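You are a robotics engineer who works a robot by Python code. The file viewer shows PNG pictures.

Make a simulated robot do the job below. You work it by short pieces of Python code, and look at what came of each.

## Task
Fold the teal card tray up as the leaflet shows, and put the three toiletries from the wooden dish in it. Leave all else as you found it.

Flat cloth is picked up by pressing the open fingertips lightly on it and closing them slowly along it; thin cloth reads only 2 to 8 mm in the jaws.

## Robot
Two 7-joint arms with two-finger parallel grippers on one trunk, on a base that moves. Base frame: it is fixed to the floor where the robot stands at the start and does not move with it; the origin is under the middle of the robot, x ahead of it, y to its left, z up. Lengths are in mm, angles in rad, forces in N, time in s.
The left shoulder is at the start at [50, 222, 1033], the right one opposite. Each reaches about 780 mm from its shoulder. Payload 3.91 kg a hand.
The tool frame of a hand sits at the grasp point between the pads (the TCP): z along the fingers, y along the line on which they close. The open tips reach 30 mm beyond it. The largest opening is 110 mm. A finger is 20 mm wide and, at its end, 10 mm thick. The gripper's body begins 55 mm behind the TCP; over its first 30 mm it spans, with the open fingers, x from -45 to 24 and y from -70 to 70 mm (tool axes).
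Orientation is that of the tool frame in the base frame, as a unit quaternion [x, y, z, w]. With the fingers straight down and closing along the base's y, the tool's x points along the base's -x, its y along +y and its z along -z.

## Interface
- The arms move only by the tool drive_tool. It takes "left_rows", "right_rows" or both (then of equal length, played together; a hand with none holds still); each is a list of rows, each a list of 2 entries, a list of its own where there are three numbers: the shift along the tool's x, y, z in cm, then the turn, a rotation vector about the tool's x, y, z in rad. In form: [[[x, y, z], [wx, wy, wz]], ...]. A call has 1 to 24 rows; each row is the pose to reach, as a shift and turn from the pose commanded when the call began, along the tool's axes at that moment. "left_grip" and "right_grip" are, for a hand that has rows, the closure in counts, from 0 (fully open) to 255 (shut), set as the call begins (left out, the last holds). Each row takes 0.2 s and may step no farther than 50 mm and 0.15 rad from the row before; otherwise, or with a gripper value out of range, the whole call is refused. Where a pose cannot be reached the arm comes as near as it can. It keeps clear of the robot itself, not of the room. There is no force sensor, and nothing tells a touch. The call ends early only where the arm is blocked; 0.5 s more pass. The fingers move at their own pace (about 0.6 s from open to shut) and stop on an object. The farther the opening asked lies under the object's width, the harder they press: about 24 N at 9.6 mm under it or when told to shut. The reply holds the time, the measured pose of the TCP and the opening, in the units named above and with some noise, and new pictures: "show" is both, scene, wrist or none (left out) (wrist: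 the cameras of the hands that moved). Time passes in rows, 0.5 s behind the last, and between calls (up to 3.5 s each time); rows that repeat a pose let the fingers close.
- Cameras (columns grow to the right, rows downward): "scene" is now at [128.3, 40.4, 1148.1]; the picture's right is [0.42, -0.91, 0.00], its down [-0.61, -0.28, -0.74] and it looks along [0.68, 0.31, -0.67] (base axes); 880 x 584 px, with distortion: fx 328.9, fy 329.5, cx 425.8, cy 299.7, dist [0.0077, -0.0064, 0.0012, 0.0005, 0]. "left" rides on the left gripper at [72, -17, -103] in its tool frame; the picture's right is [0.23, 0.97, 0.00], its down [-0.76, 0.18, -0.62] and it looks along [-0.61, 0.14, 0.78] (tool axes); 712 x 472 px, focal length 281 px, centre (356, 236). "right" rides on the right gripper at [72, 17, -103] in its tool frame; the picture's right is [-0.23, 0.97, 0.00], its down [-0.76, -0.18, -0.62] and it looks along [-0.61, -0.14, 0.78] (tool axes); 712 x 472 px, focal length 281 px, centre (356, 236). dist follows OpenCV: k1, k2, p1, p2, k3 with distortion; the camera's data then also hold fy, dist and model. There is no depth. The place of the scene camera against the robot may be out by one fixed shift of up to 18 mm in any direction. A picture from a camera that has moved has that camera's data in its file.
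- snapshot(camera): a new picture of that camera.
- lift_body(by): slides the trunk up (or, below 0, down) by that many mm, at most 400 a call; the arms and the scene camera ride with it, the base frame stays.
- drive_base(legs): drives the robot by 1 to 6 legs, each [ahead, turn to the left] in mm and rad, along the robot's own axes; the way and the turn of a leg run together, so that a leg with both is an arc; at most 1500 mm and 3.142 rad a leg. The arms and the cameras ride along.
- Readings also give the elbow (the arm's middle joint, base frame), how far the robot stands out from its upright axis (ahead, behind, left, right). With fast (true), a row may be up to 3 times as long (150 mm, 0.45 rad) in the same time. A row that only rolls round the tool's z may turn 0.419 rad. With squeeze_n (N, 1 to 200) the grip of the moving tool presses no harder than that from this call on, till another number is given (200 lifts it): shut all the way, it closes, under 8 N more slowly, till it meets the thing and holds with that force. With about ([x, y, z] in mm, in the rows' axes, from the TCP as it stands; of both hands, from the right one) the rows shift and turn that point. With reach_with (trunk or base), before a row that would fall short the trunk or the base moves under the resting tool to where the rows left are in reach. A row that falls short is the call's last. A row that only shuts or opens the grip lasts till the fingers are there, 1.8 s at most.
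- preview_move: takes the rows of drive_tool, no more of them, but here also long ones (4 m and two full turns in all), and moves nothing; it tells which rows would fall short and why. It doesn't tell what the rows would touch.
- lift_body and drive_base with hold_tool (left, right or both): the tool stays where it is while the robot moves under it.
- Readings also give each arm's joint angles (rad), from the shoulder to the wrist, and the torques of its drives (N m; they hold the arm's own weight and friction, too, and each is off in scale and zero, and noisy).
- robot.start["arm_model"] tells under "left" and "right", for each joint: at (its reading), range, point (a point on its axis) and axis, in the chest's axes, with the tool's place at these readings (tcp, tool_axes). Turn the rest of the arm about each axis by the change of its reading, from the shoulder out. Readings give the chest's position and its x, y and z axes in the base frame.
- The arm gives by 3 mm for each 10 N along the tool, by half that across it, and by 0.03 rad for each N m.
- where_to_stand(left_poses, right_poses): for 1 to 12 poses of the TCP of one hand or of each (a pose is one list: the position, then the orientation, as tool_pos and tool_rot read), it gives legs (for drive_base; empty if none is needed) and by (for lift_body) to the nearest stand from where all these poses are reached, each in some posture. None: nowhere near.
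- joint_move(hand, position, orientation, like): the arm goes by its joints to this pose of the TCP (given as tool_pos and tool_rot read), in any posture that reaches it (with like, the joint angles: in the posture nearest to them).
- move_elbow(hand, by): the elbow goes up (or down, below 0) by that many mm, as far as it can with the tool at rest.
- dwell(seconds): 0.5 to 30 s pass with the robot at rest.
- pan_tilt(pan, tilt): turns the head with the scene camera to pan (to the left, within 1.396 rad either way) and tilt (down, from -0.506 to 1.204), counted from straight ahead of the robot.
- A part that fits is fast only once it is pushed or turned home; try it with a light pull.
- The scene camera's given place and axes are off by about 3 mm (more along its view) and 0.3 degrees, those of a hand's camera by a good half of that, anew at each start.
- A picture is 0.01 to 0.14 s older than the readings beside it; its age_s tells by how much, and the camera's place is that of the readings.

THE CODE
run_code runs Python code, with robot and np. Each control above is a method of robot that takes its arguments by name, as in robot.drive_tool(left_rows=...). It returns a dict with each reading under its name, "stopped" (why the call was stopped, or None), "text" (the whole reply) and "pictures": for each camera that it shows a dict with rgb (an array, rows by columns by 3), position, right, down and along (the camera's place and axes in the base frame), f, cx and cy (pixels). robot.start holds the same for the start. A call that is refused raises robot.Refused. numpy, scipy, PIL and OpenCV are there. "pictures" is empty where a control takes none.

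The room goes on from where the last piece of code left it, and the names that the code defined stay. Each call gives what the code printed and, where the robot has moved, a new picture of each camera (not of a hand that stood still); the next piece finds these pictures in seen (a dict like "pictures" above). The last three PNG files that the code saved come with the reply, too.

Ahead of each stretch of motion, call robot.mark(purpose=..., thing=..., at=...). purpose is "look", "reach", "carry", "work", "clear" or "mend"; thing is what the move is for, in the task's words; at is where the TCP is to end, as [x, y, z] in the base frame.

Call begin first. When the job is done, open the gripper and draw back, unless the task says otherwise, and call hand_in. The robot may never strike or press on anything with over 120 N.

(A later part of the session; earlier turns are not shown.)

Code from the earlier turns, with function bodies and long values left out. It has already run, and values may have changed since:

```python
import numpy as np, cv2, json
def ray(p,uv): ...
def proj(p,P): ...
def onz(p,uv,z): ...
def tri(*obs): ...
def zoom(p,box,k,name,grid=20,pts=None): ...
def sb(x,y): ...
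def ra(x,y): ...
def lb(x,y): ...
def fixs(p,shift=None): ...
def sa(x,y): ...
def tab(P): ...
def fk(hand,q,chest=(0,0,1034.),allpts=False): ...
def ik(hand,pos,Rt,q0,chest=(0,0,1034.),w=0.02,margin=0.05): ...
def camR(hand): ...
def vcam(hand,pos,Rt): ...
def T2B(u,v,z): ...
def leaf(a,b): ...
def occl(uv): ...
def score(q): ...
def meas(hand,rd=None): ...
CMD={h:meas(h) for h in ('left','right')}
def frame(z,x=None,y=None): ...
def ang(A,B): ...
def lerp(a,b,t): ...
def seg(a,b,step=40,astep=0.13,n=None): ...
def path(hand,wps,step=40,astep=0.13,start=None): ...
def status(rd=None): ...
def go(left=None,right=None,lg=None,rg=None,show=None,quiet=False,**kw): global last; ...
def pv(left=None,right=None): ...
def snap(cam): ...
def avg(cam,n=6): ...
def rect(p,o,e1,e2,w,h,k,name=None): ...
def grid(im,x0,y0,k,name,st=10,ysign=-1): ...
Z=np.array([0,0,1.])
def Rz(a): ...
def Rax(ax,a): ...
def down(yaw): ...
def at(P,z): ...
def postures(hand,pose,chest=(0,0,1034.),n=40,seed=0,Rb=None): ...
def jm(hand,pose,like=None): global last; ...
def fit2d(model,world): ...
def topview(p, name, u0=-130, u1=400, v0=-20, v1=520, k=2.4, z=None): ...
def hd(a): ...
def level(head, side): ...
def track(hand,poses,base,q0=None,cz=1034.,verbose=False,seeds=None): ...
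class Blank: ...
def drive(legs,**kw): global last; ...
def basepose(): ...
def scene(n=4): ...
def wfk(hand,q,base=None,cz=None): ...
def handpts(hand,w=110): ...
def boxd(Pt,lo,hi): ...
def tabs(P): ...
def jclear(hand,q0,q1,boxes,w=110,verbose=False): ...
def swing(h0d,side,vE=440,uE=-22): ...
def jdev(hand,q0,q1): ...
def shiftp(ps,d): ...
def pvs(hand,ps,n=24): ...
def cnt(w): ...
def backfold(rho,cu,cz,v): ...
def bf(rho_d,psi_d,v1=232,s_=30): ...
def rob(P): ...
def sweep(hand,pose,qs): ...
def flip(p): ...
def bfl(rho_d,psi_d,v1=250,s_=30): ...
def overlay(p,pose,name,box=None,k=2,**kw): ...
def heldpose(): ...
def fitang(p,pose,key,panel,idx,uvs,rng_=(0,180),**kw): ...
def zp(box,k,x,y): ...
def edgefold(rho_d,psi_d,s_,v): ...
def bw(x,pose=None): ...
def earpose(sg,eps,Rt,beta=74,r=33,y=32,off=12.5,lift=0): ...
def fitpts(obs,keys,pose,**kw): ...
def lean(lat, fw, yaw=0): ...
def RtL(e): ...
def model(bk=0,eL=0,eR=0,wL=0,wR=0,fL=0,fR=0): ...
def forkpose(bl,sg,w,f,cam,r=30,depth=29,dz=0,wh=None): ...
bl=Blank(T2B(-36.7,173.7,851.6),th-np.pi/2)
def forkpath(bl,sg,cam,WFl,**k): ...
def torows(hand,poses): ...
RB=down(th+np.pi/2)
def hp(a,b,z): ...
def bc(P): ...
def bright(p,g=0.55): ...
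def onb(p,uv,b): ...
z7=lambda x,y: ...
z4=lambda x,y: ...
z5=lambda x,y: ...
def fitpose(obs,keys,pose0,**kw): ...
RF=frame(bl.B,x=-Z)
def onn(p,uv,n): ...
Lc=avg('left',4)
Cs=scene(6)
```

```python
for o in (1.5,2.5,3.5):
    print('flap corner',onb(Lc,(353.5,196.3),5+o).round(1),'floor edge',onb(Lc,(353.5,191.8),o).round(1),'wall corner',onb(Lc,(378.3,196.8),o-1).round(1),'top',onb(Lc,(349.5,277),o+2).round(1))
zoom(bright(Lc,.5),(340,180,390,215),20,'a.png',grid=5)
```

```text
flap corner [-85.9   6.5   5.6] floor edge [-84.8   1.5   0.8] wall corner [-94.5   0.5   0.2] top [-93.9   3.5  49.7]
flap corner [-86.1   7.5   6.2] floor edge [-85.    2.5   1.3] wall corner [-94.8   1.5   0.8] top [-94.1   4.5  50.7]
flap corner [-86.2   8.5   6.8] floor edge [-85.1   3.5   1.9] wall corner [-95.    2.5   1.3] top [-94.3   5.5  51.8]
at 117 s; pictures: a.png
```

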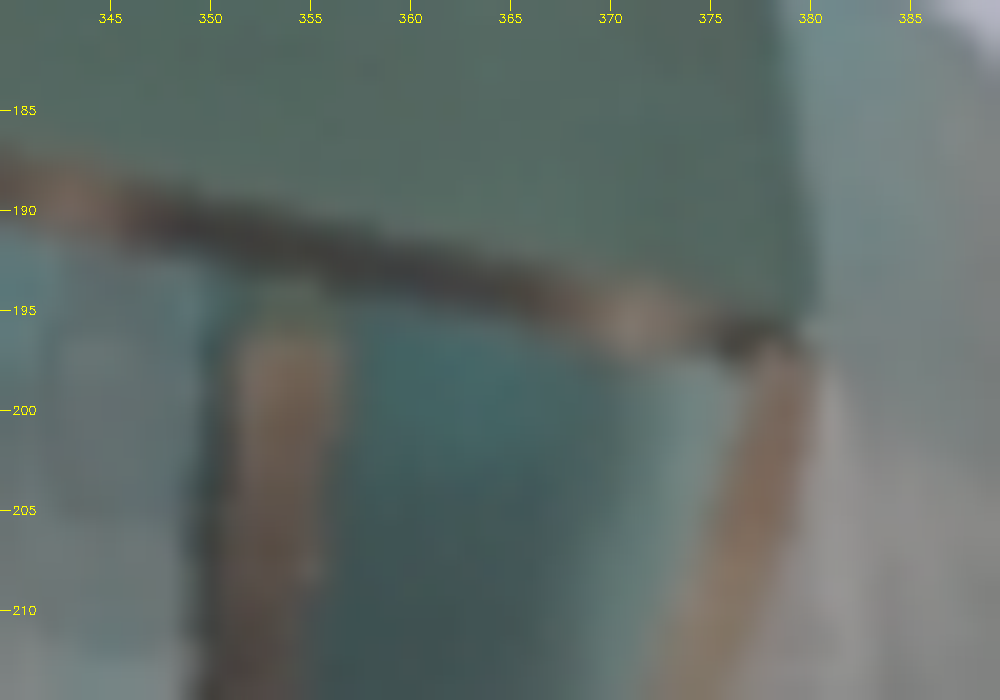

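```python
gam=np.radians(13)
RBt=frame(-bl.A*np.sin(gam)-Z*np.cos(gam),x=bl.A)
def cornerpose(ac,n=35.5,b=114): return (bl.P(ac+30*np.sin(gam)+10*np.cos(gam),b,n),RBt)
print(RB[:,0],bl.A)
pr=[(hp(15,114,887),RB),(hp(15,113,889),RB)]
pr+=path('right',[(cornerpose(-76,36.5,113)[0],RBt,16),(cornerpose(-90.5,35.5,113.5)[0],RBt,5)],start=pr[-1])
print(pvs('right',pr))
robot.mark(purpose="mend",thing="teal card tray: hold the back wall and the left flap in the corner",at=pr[-1][0].tolist())
go(left=[(bl.P(-91.8,10,19),RF)]*2,lg=255,squeeze_n=8,quiet=True)
go(right=pr,rg=cnt(7))
Lc=avg('left',4);print(bc(meas('right')[0]),bc(pr[-1][0]))
zoom(bright(Lc,.45),(335,140,395,285),7.5,'a.png',grid=5)
Cs=scene(6);zoom(Cs,(370,125,450,235),9,'b.png',grid=5)
```

```text
[ 0.168 -0.986  0.   ] [ 0.168 -0.986  0.   ]
every row is in reach
left pos [289.9 140.3 870.3] err [ 0.9  0.1 -0.3] aerr [0.004 0.    0.008] w 6.0 q [0.855, 0.552, -1.48, 2.143, 2.475, 1.539, -1.646] elb [27.4, 386.9, 864.5] tq [8.13, -1.7, 4.2, 3.07, -1.1, -0.53, 0.0]
right pos [394.5 140.1 886.3] err [ 0.5  0.  -0.8] aerr [-0.005 -0.002 -0.001] w 6.4 q [1.607, -0.122, -1.456, 0.621, 1.663, -1.51, -0.817] elb [212.3, -114.5, 1046.5] tq [15.39, 0.11, 3.88, 0.97, 0.35, 0.4, 0.2]
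t 120.0 stopped None chest [-156.4, -13.6, 1034.2]
[-73.934 113.952  34.7  ] [-74.008 113.5    35.5  ]
at 120 s; pictures: scene, right, left, a.png, b.png
```

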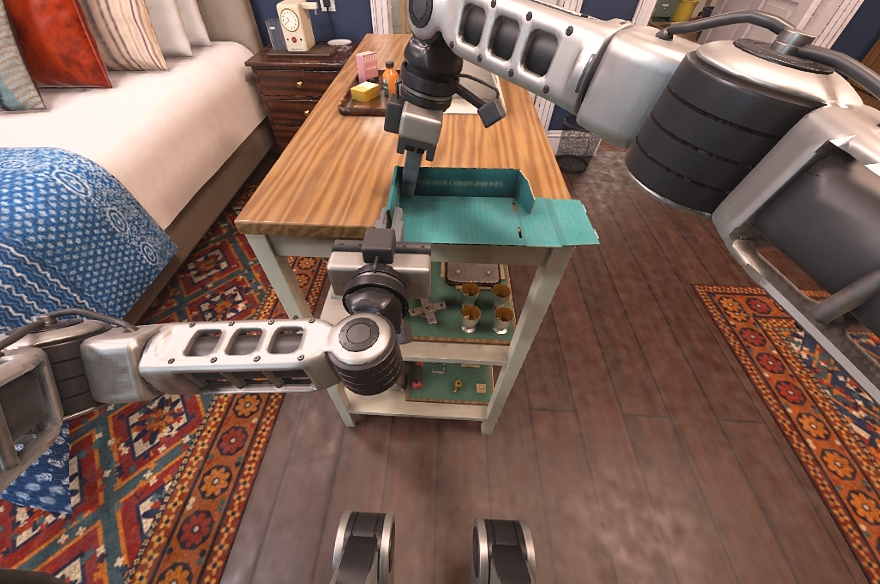

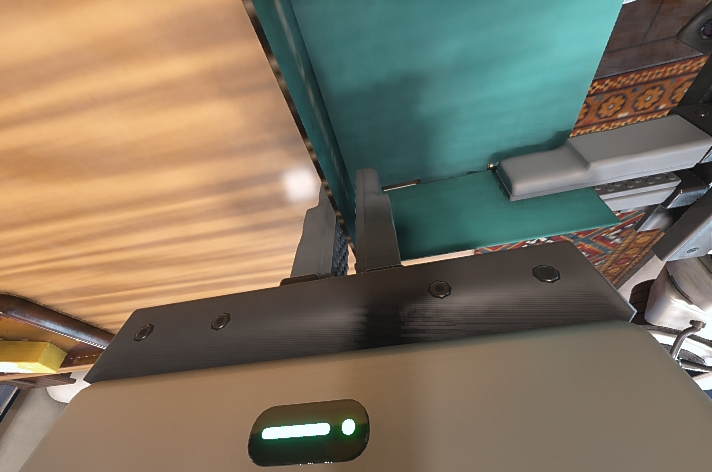

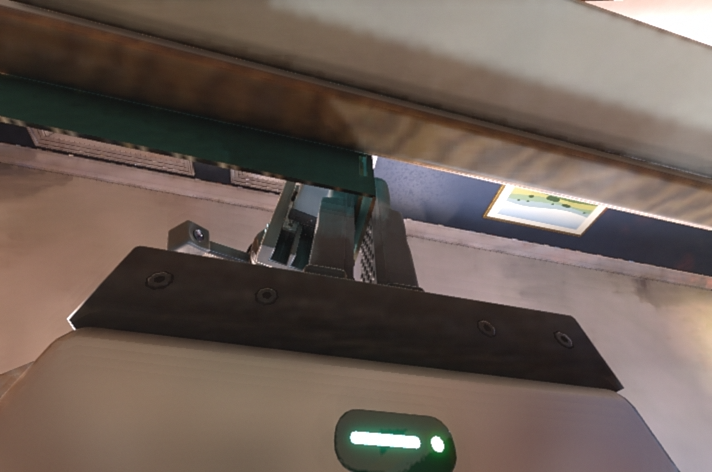

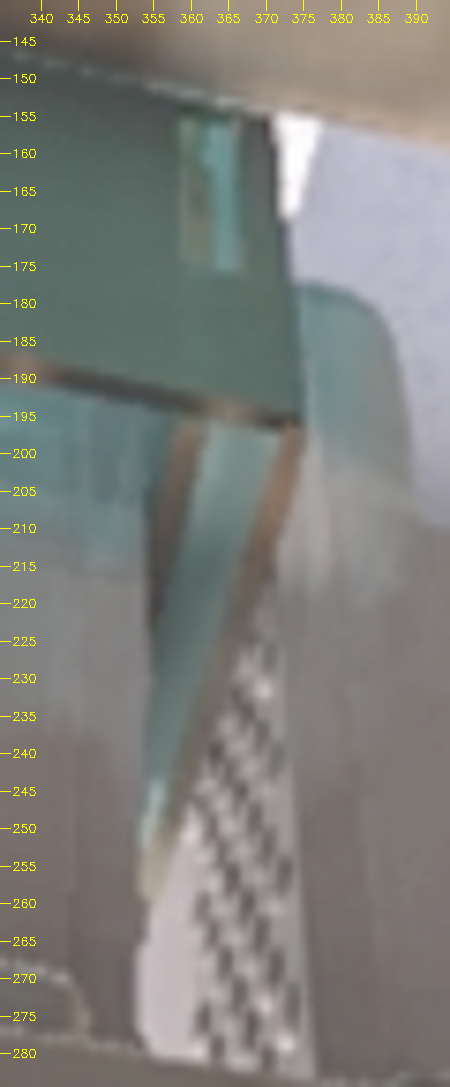

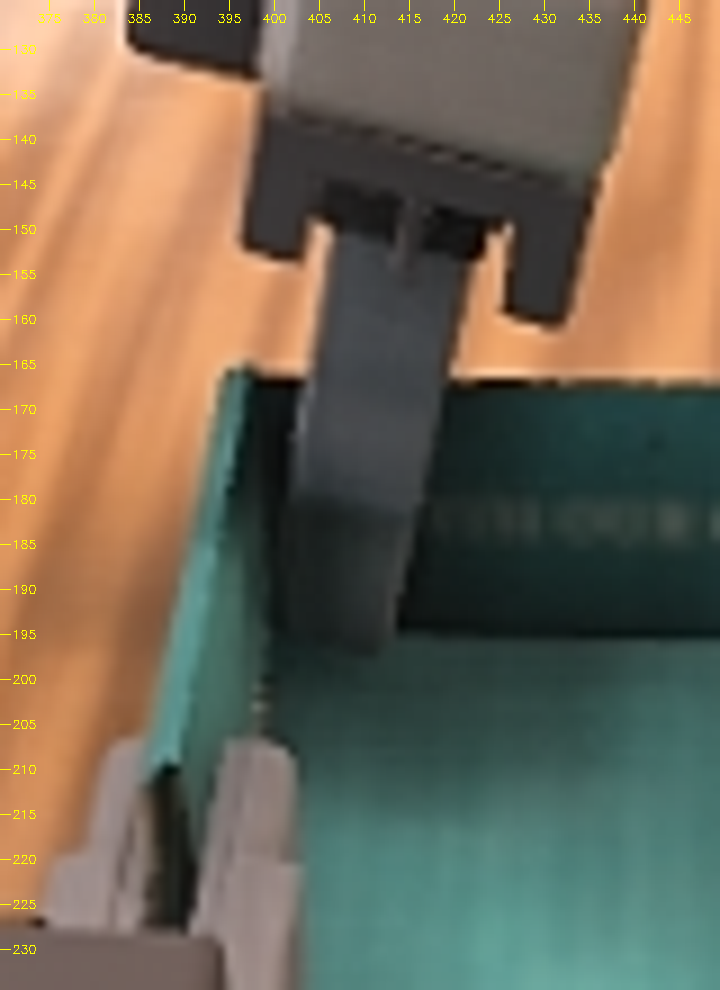

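```python
p0=CMD['right'][0]
go(right=[(p0,RBt),(p0,RBt),(p0,RBt),(p0-Z*2,RBt),(p0-Z*4,RBt)],rg=255,squeeze_n=200)
Rc=avg('right',5);Lc=avg('left',4)
zoom(bright(Rc,.6),(330,130,640,270),4.5,'a.png',grid=10)
zoom(bright(Lc,.45),(335,140,395,285),7.5,'b.png',grid=5)
```

```text
left pos [290.1 141.  870.5] err [ 1.1  0.8 -0.1] aerr [0.003 0.002 0.004] w 6.0 q [0.855, 0.553, -1.482, 2.145, 2.475, 1.538, -1.646] elb [27.4, 386.9, 864.5] tq [8.79, -0.76, 4.63, 2.4, -1.17, -0.48, 0.03]
right pos [394.6 140.4 886.3] err [0.6 0.3 3.2] aerr [-0.    -0.007  0.004] w 1.4 q [1.604, -0.115, -1.456, 0.634, 1.66, -1.504, -0.817] elb [211.0, -119.3, 1045.2] tq [10.97, -1.65, 3.12, 0.64, 0.72, -0.16, 0.27]
t 121.4 stopped None chest [-156.6, -13.6, 1034.3]
at 121 s; pictures: scene, right, left, a.png, b.png
```

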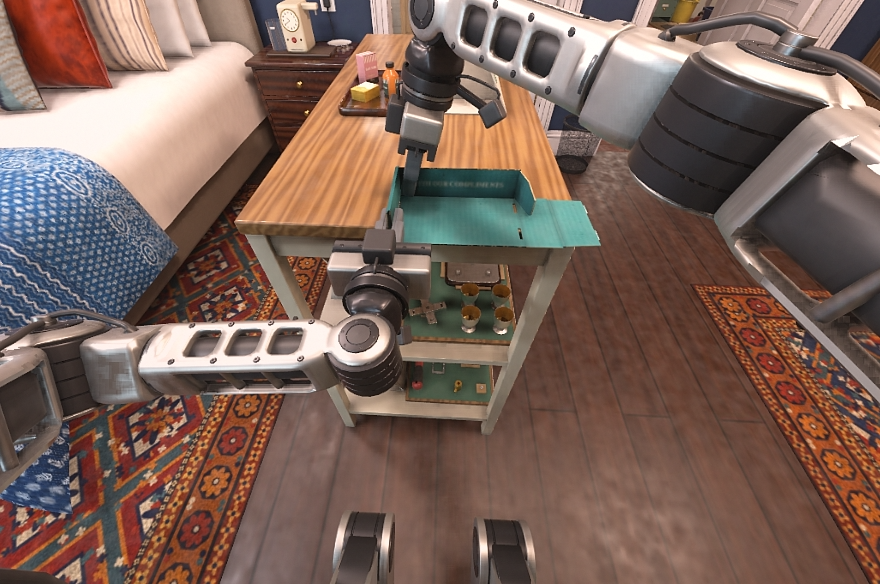

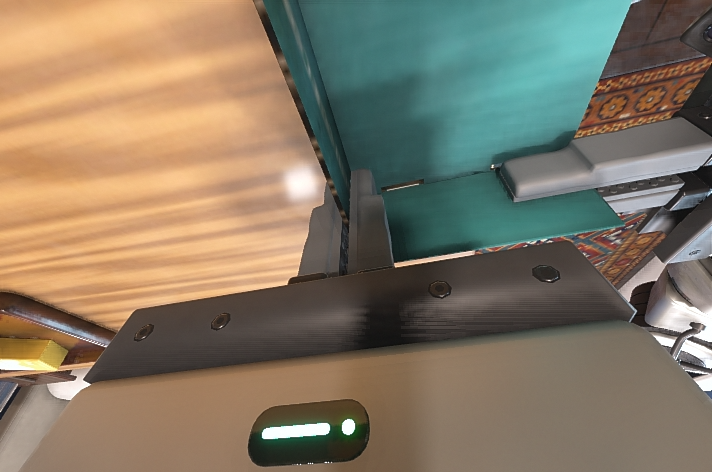

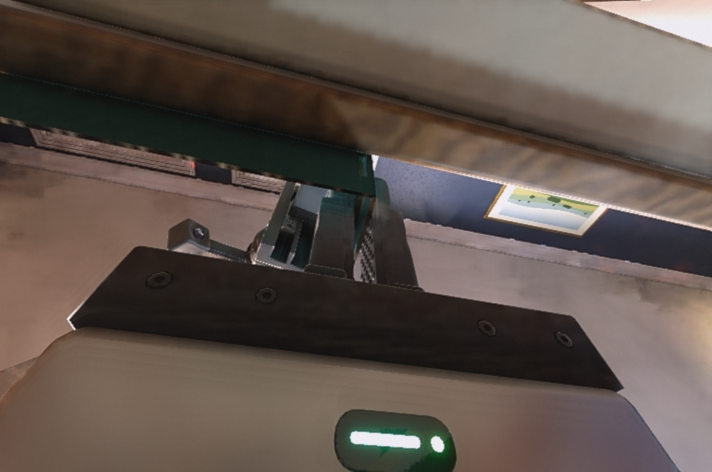

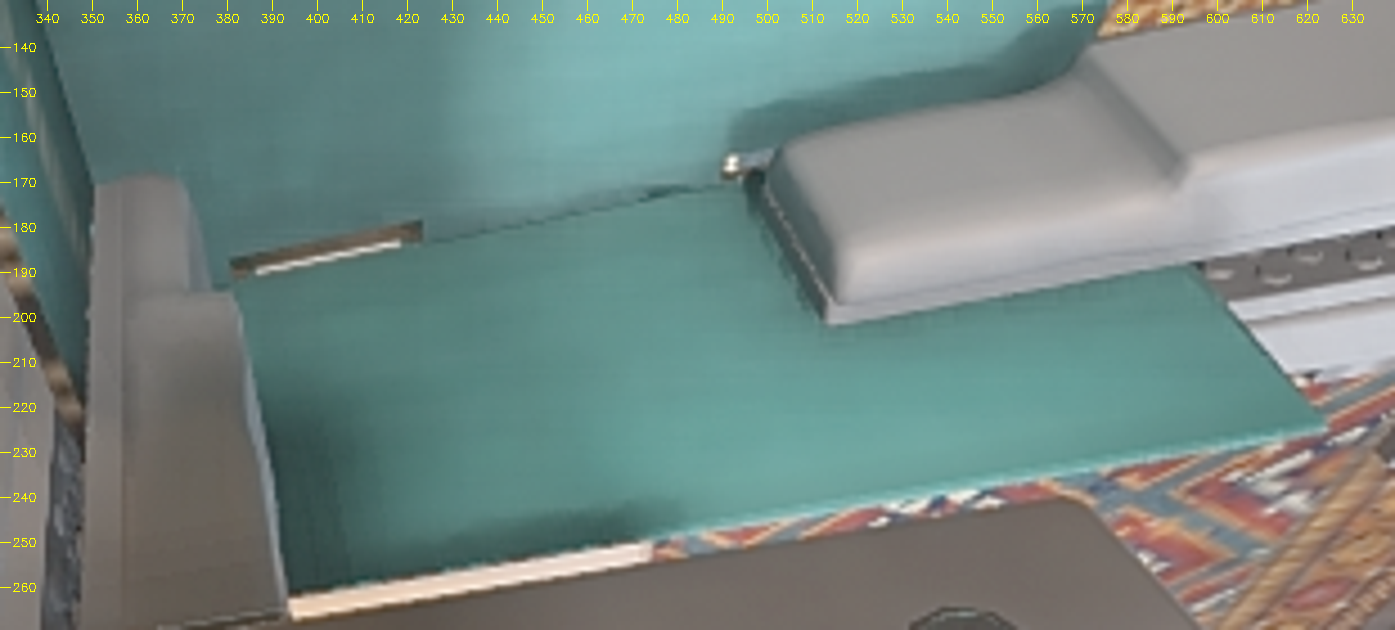

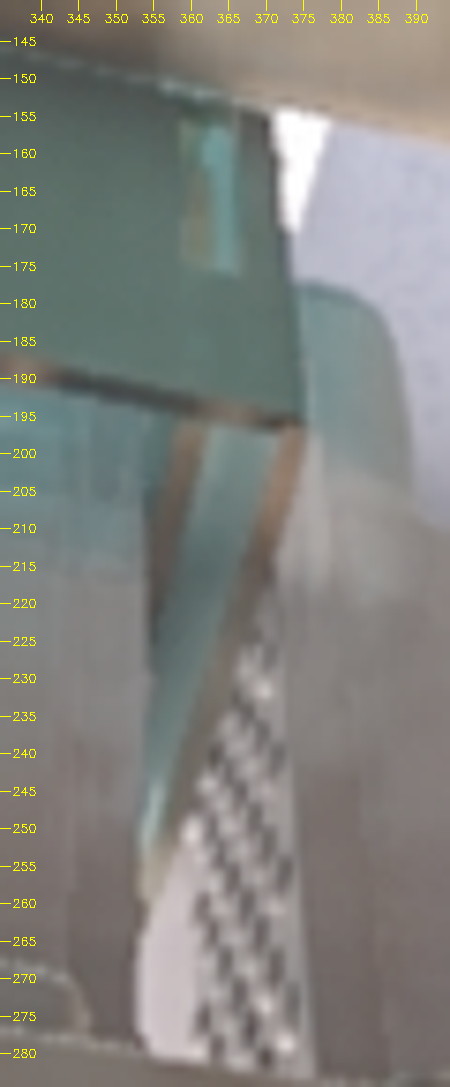

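```python
print(status())
import inspect
s=scene(3); l=avg('left',3); r=avg('right',3)
from PIL import Image
Image.fromarray(s['rgb'].astype(np.uint8)).resize((1760,1168)).save('s.png')
Image.fromarray(l['rgb'].astype(np.uint8)).resize((1424,944)).save('l.png')
Image.fromarray(r['rgb'].astype(np.uint8)).resize((1424,944)).save('r.png')
```

```text
left pos [290.1 141.  870.5] err [ 1.1  0.8 -0.1] aerr [0.003 0.002 0.004] w 6.0 q [0.855, 0.553, -1.482, 2.145, 2.475, 1.538, -1.646] elb [27.4, 386.9, 864.5] tq [8.79, -0.76, 4.63, 2.4, -1.17, -0.48, 0.03]
right pos [394.6 140.4 886.3] err [0.6 0.3 3.2] aerr [-0.    -0.007  0.004] w 1.4 q [1.604, -0.115, -1.456, 0.634, 1.66, -1.504, -0.817] elb [211.0, -119.3, 1045.2] tq [10.97, -1.65, 3.12, 0.64, 0.72, -0.16, 0.27]
t 121.4 stopped None chest [-156.6, -13.6, 1034.3]
None
at 121 s; pictures: s.png, l.png, r.png
```

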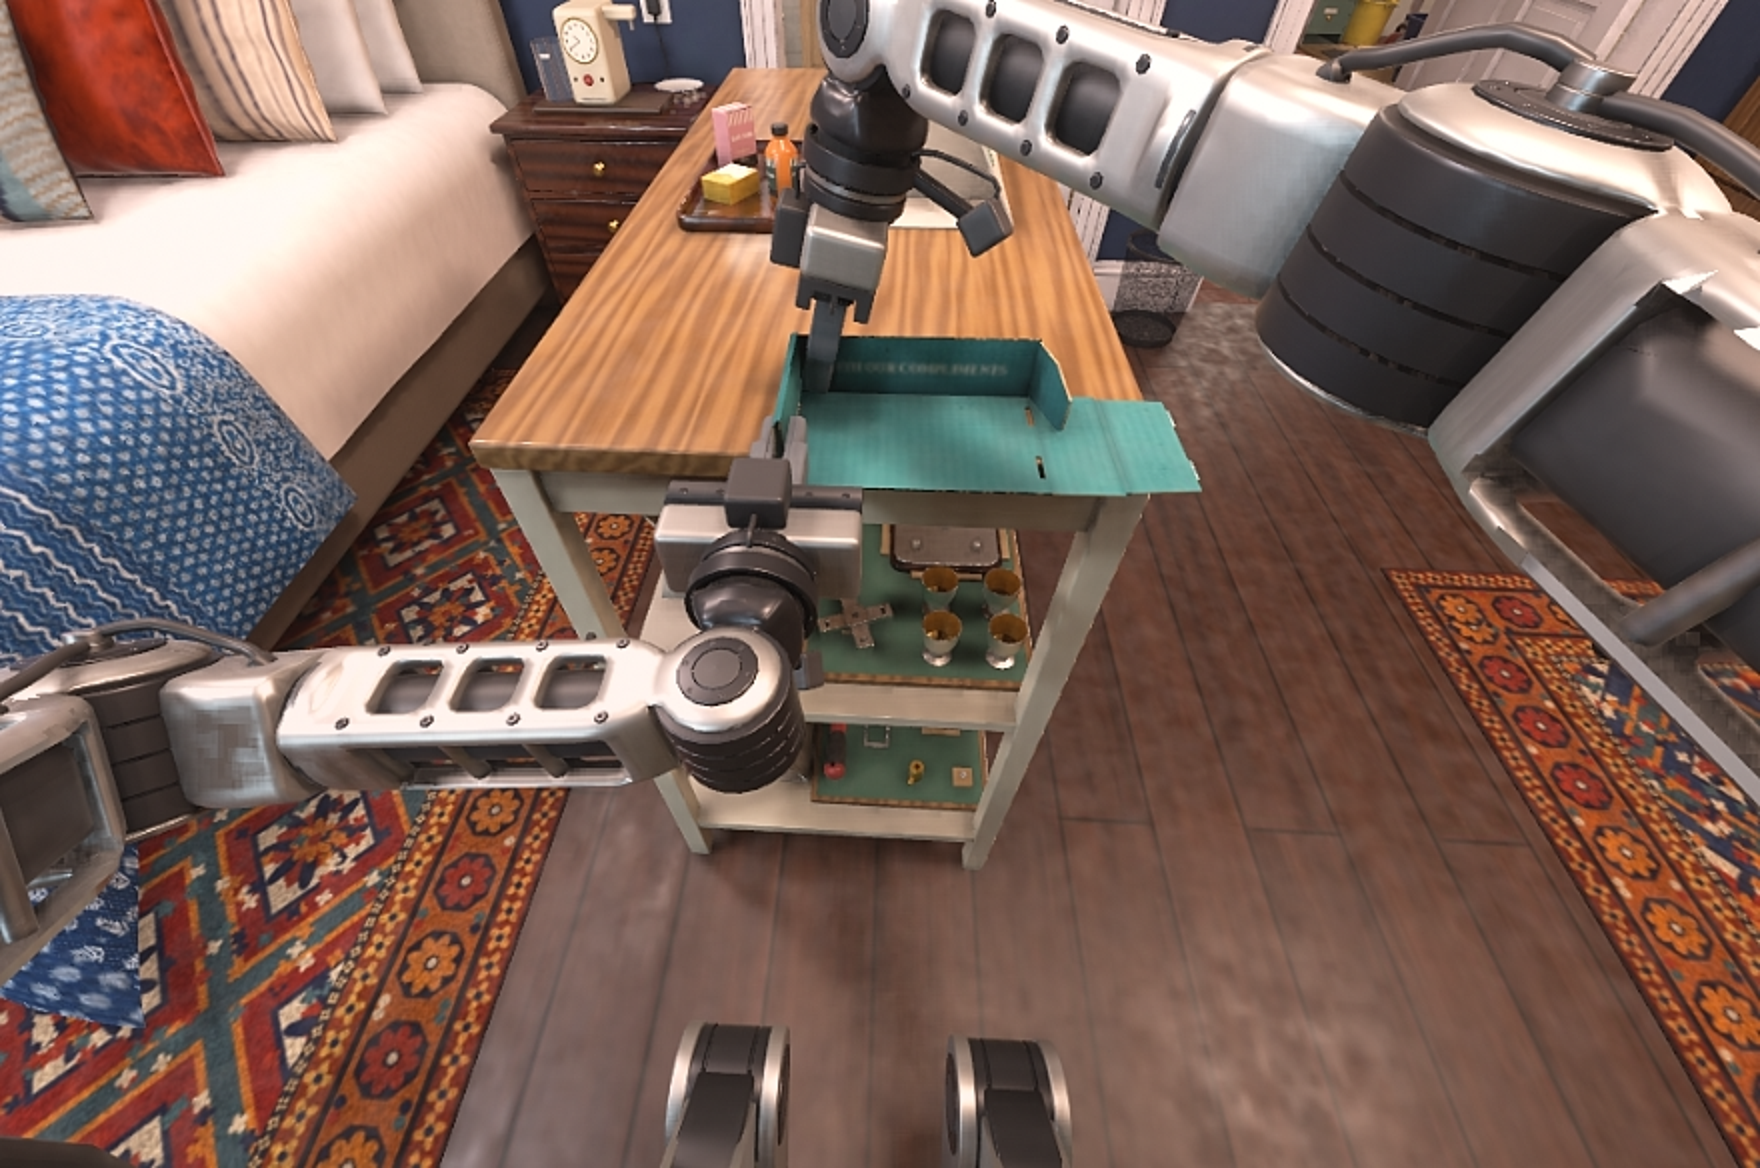

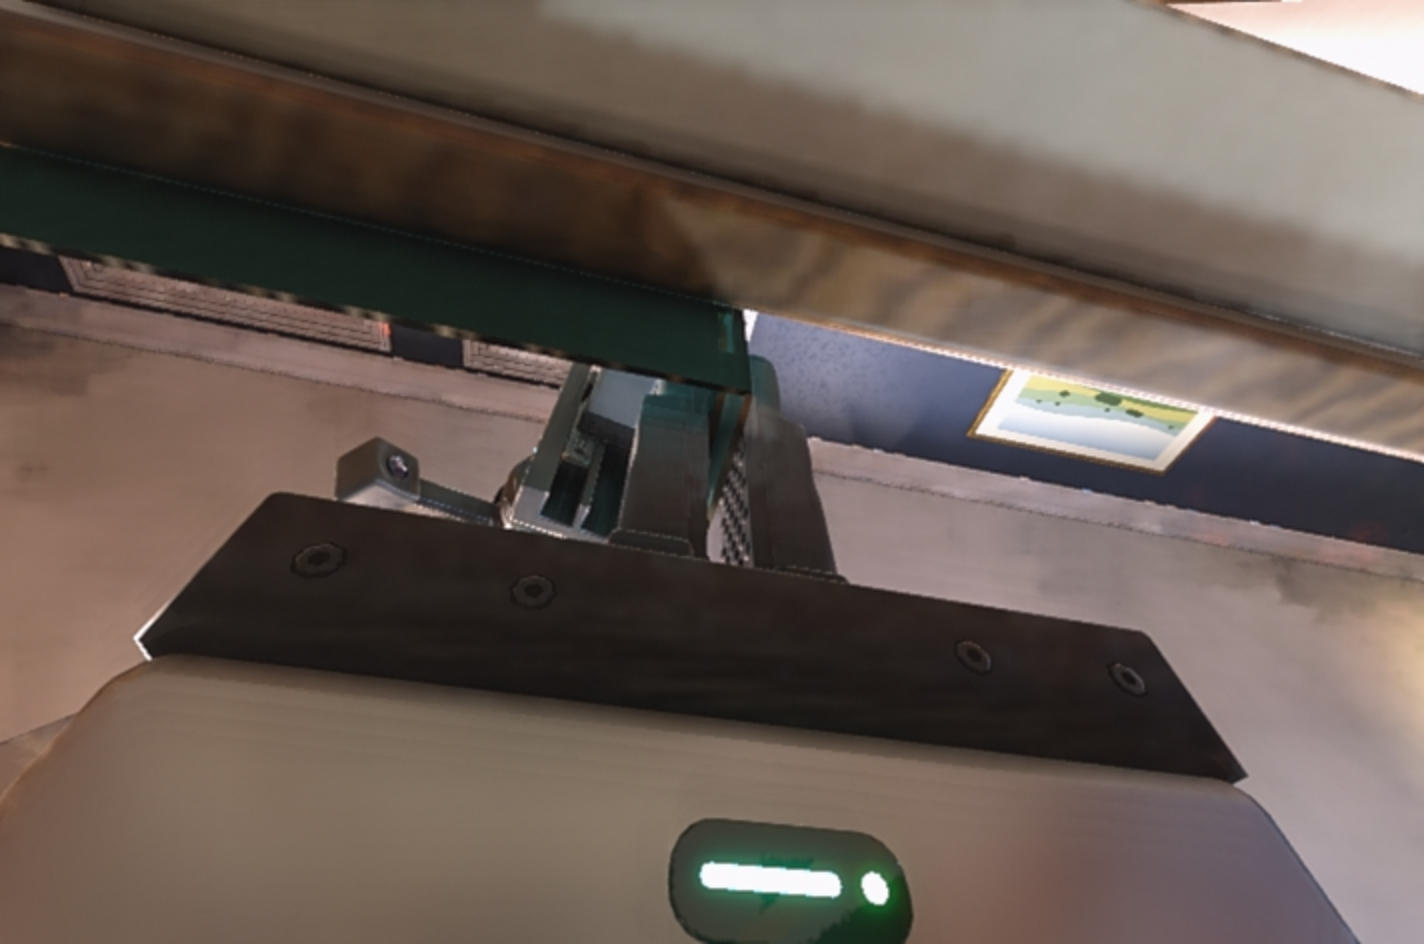

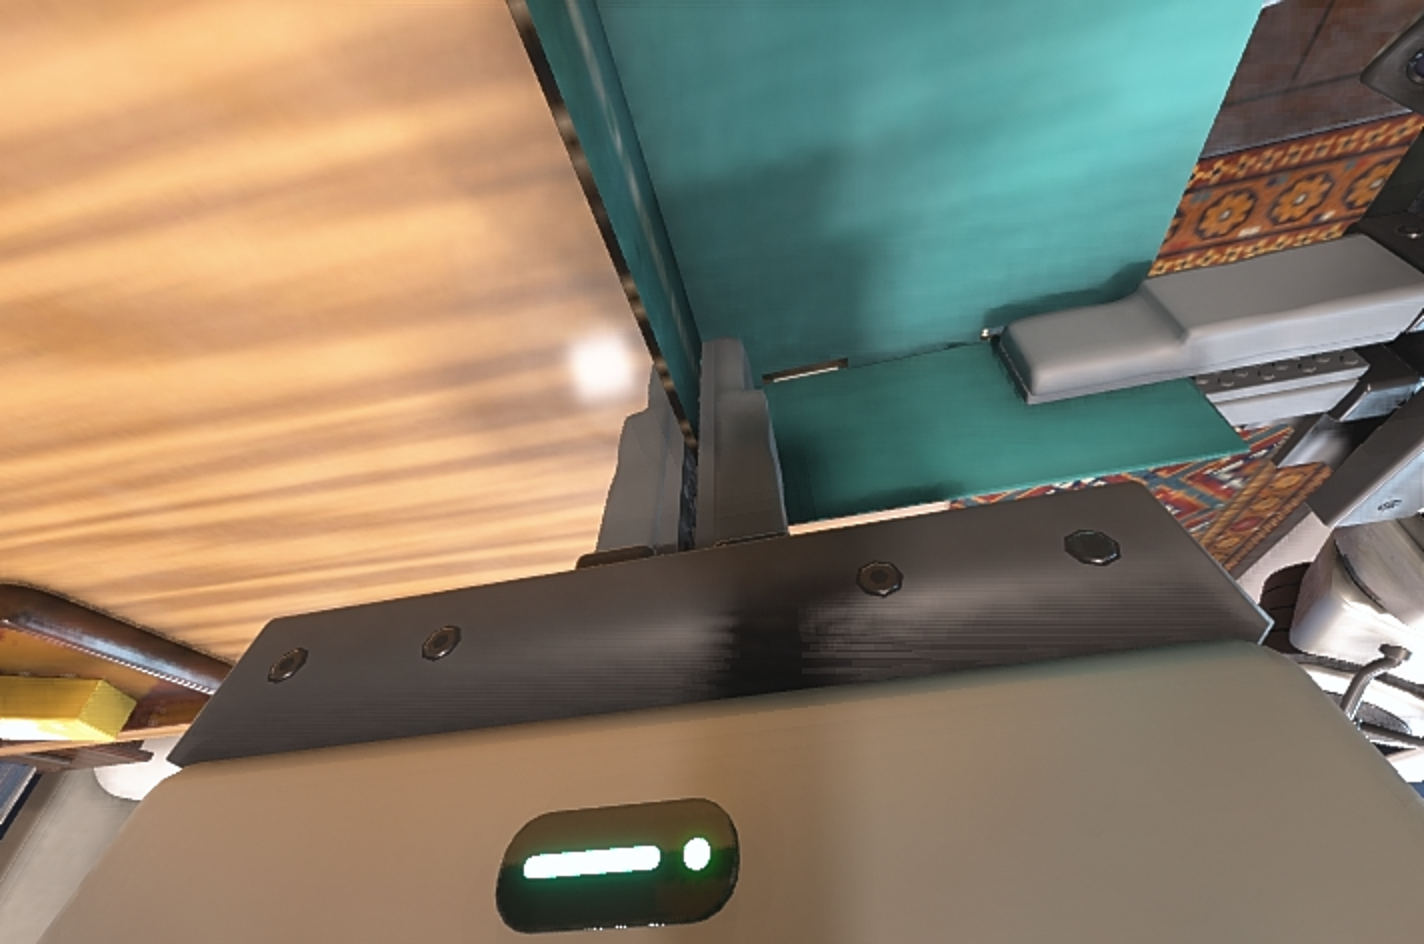

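```python
r0=avg('right',8); l0=avg('left',8)
zoom(r0,(340,130,660,270),5,'r0.png')
print(bc(CMD['left'][0]),bc(meas('left')[0]),bc(CMD['right'][0]),bc(meas('right')[0]))
p0,R0=CMD['left']
robot.mark(purpose='clear',thing='left roll flap of the card tray',at=[float(x) for x in p0])
go(left=[(p0,R0)],lg=cnt(22),squeeze_n=200)
r1=avg('right',8); l1=avg('left',8)
zoom(r1,(340,130,660,270),5,'r1.png')
zoom(bright(l1,0.6),(280,130,440,290),6,'l1.png')
```

```text
[-91.8  10.   19. ] [-92.381  11.191  18.9  ] [-74.008 113.5    31.5  ] [-74.213 114.101  34.7  ]
left pos [290.2 140.7 868.5] err [ 1.2  0.5 -2.1] aerr [0.003 0.    0.004] w 22.0 q [0.855, 0.552, -1.482, 2.143, 2.475, 1.536, -1.646] elb [27.4, 386.9, 864.5] tq [8.8, -0.05, 4.13, 2.72, -1.14, 0.03, -0.1]
right pos [394.3 140.5 886.3] err [0.3 0.4 3.2] aerr [-0.    -0.007  0.004] w 1.4 q [1.604, -0.115, -1.456, 0.635, 1.66, -1.504, -0.815] elb [211.0, -119.3, 1045.2] tq [11.87, -1.06, 2.97, 0.63, 0.71, -0.14, 0.3]
t 122.0 stopped None chest [-156.6, -13.8, 1034.2]
at 122 s; pictures: scene, left, r0.png, r1.png, l1.png
```

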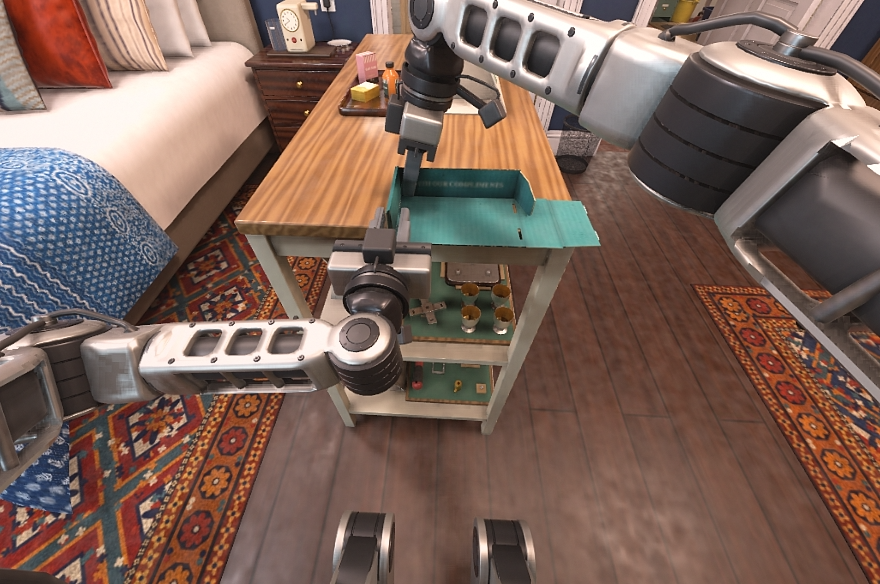

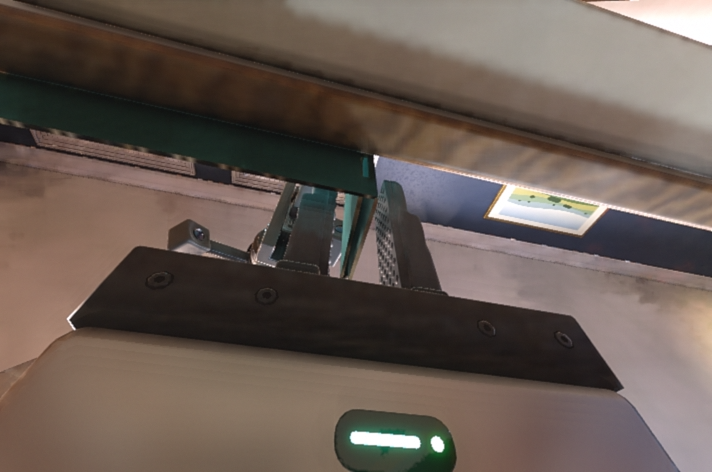

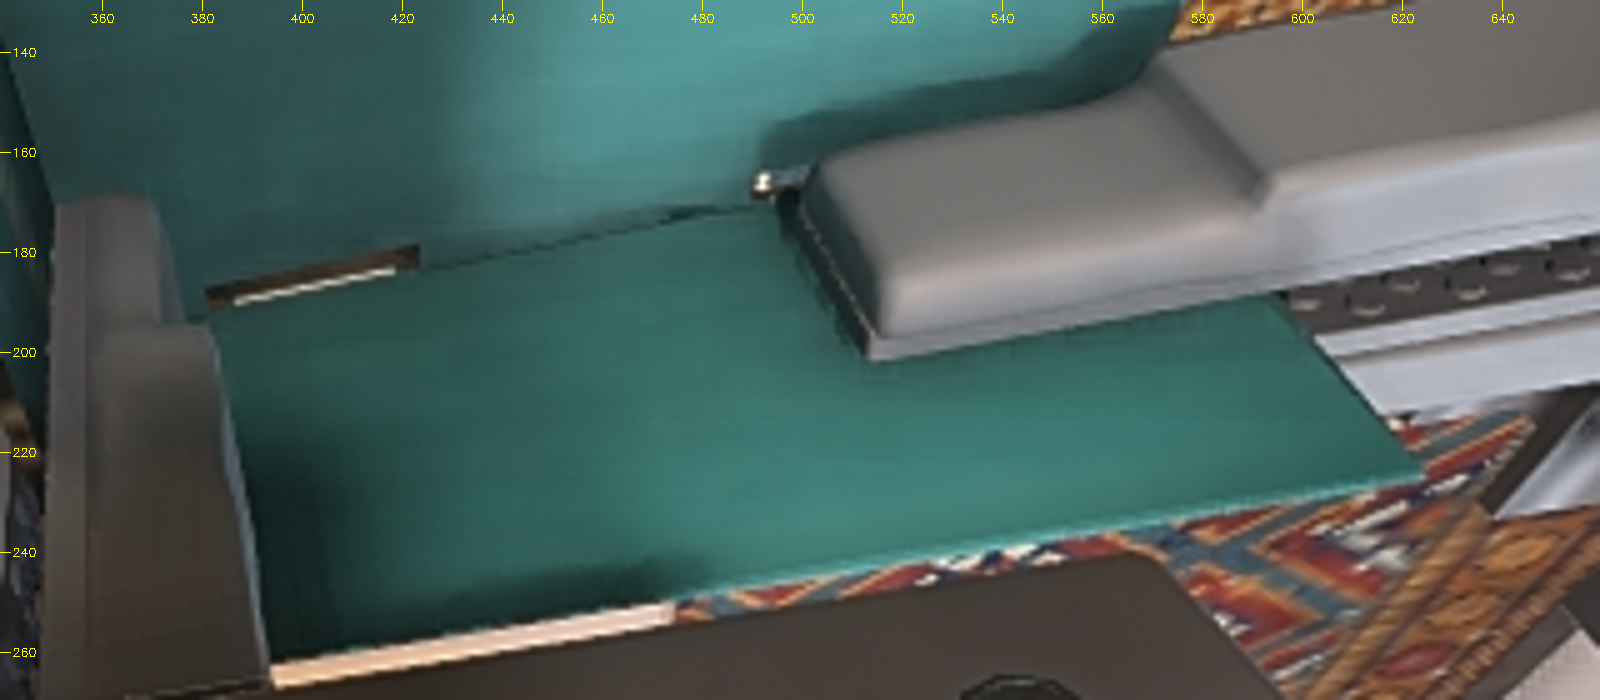

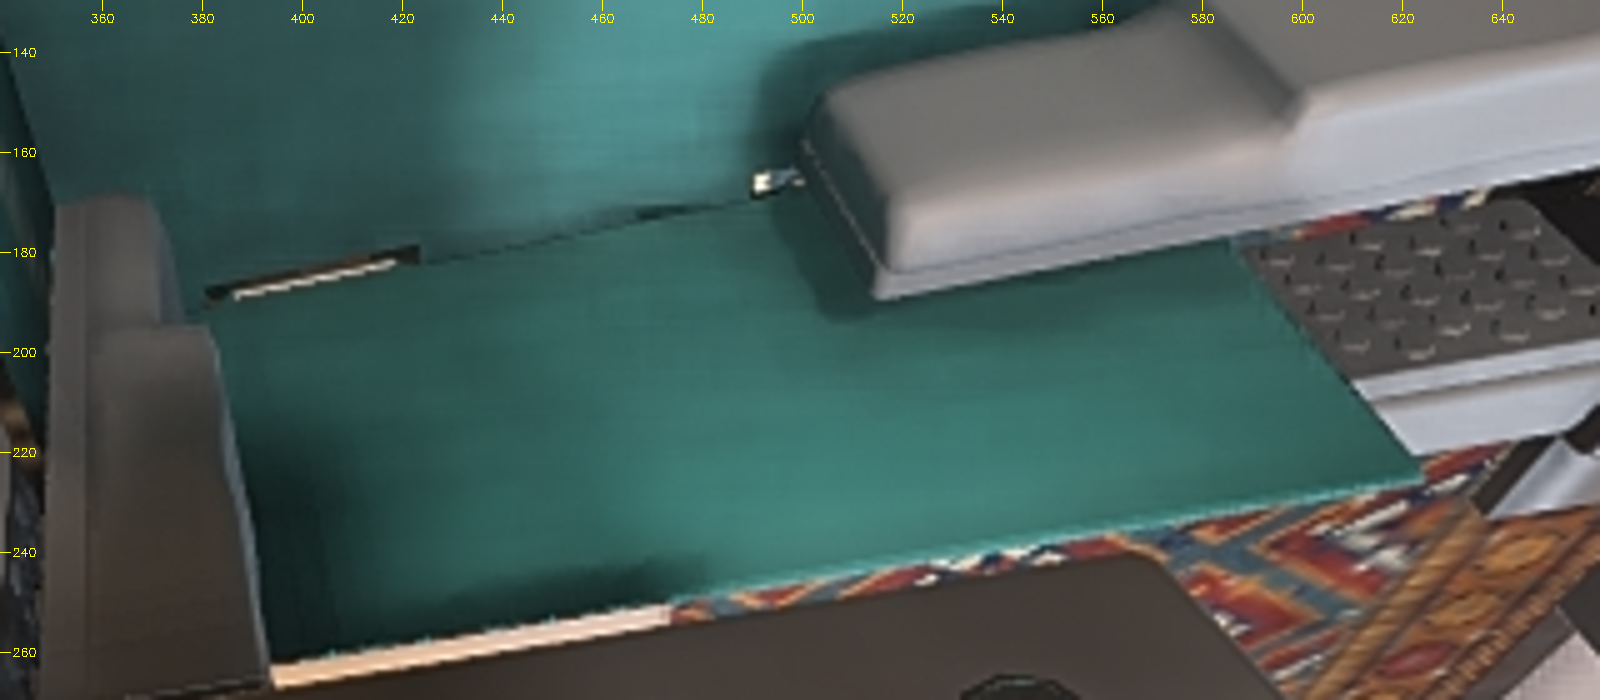

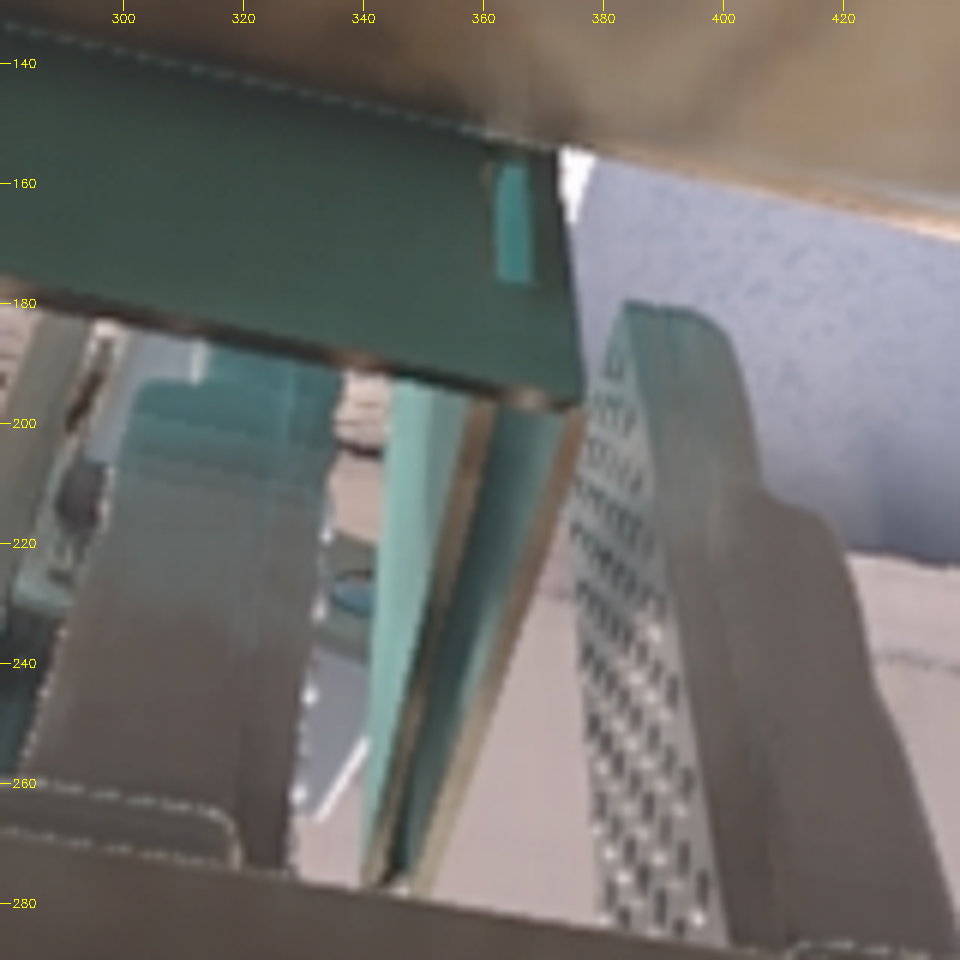

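```python
g=np.radians(15)
RV=frame(bl.B,x=np.cos(g)*bl.A-np.sin(g)*Z)
ps1=path('left',[(bl.P(-92,-34,21),RF,25)])
ps2=path('left',[(bl.P(-93,-42,24),RV,25,0.33)],start=ps1[-1])
ps3=path('left',[(bl.P(-93,1,25),RV,22)],start=ps2[-1])
print(len(ps1),len(ps2),len(ps3))
print(pvs('left',ps1+ps2+ps3))
print(tab(bl.P(-93,31,0)))
```

```text
2 4 2
every row is in reach
[ -5.7 266.7 851.6]
at 122 s; pictures: scene
```

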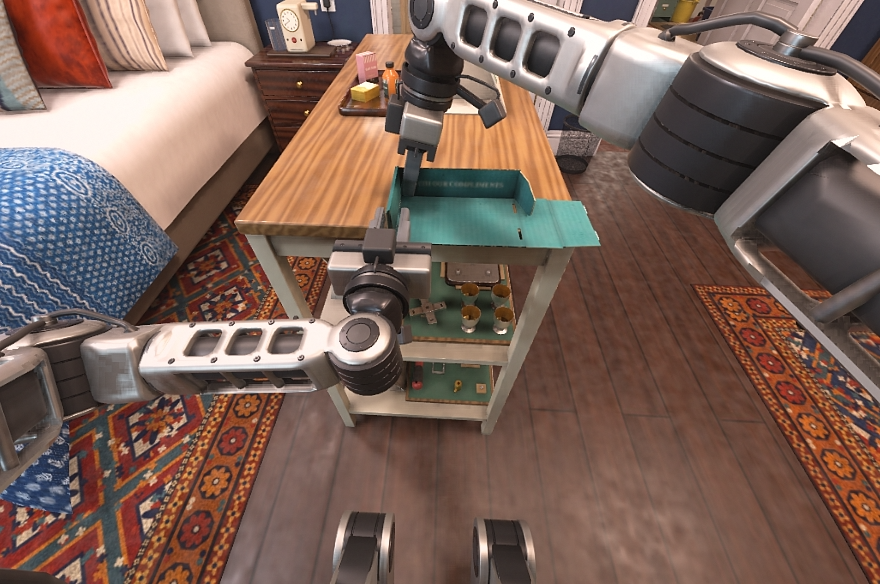

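```python
robot.mark(purpose='reach',thing='left end wall of the card tray, to press its tabs home',at=[float(x) for x in bl.P(-93,1,25)])
ps1=path('left',[(bl.P(-92.5,-40,24),RF,27)])
go(left=ps1,quiet=True)
ps2=path('left',[(bl.P(-92.5,-40,24),RV,25,0.33)])
go(left=ps2,lg=cnt(64))
l2=avg('left',8); r2=avg('right',8)
zoom(bright(l2,0.7),(260,60,500,300),4,'l2.png')
zoom(r2,(340,130,660,270),5,'r2.png')
```

```text
left pos [240.3 131.6 875.2] err [ 0.7 -0.9 -0.4] aerr [-0.003  0.005  0.   ] w 63.8 q [0.517, 0.517, -1.271, 2.29, 2.283, 1.48, -0.562] elb [-31.6, 367.1, 805.4] tq [6.75, 0.66, 2.81, 3.47, -1.12, -0.37, -0.03]
right pos [395.  140.3 886.2] err [1.  0.2 3.1] aerr [-0.    -0.007  0.001] w 1.4 q [1.602, -0.115, -1.456, 0.637, 1.66, -1.503, -0.813] elb [211.1, -119.7, 1049.6] tq [11.6, -0.05, 2.9, 0.86, 0.59, 0.1, 0.3]
t 124.0 stopped None chest [-155.7, -12.0, 1035.4]
at 124 s; pictures: scene, left, l2.png, r2.png
```

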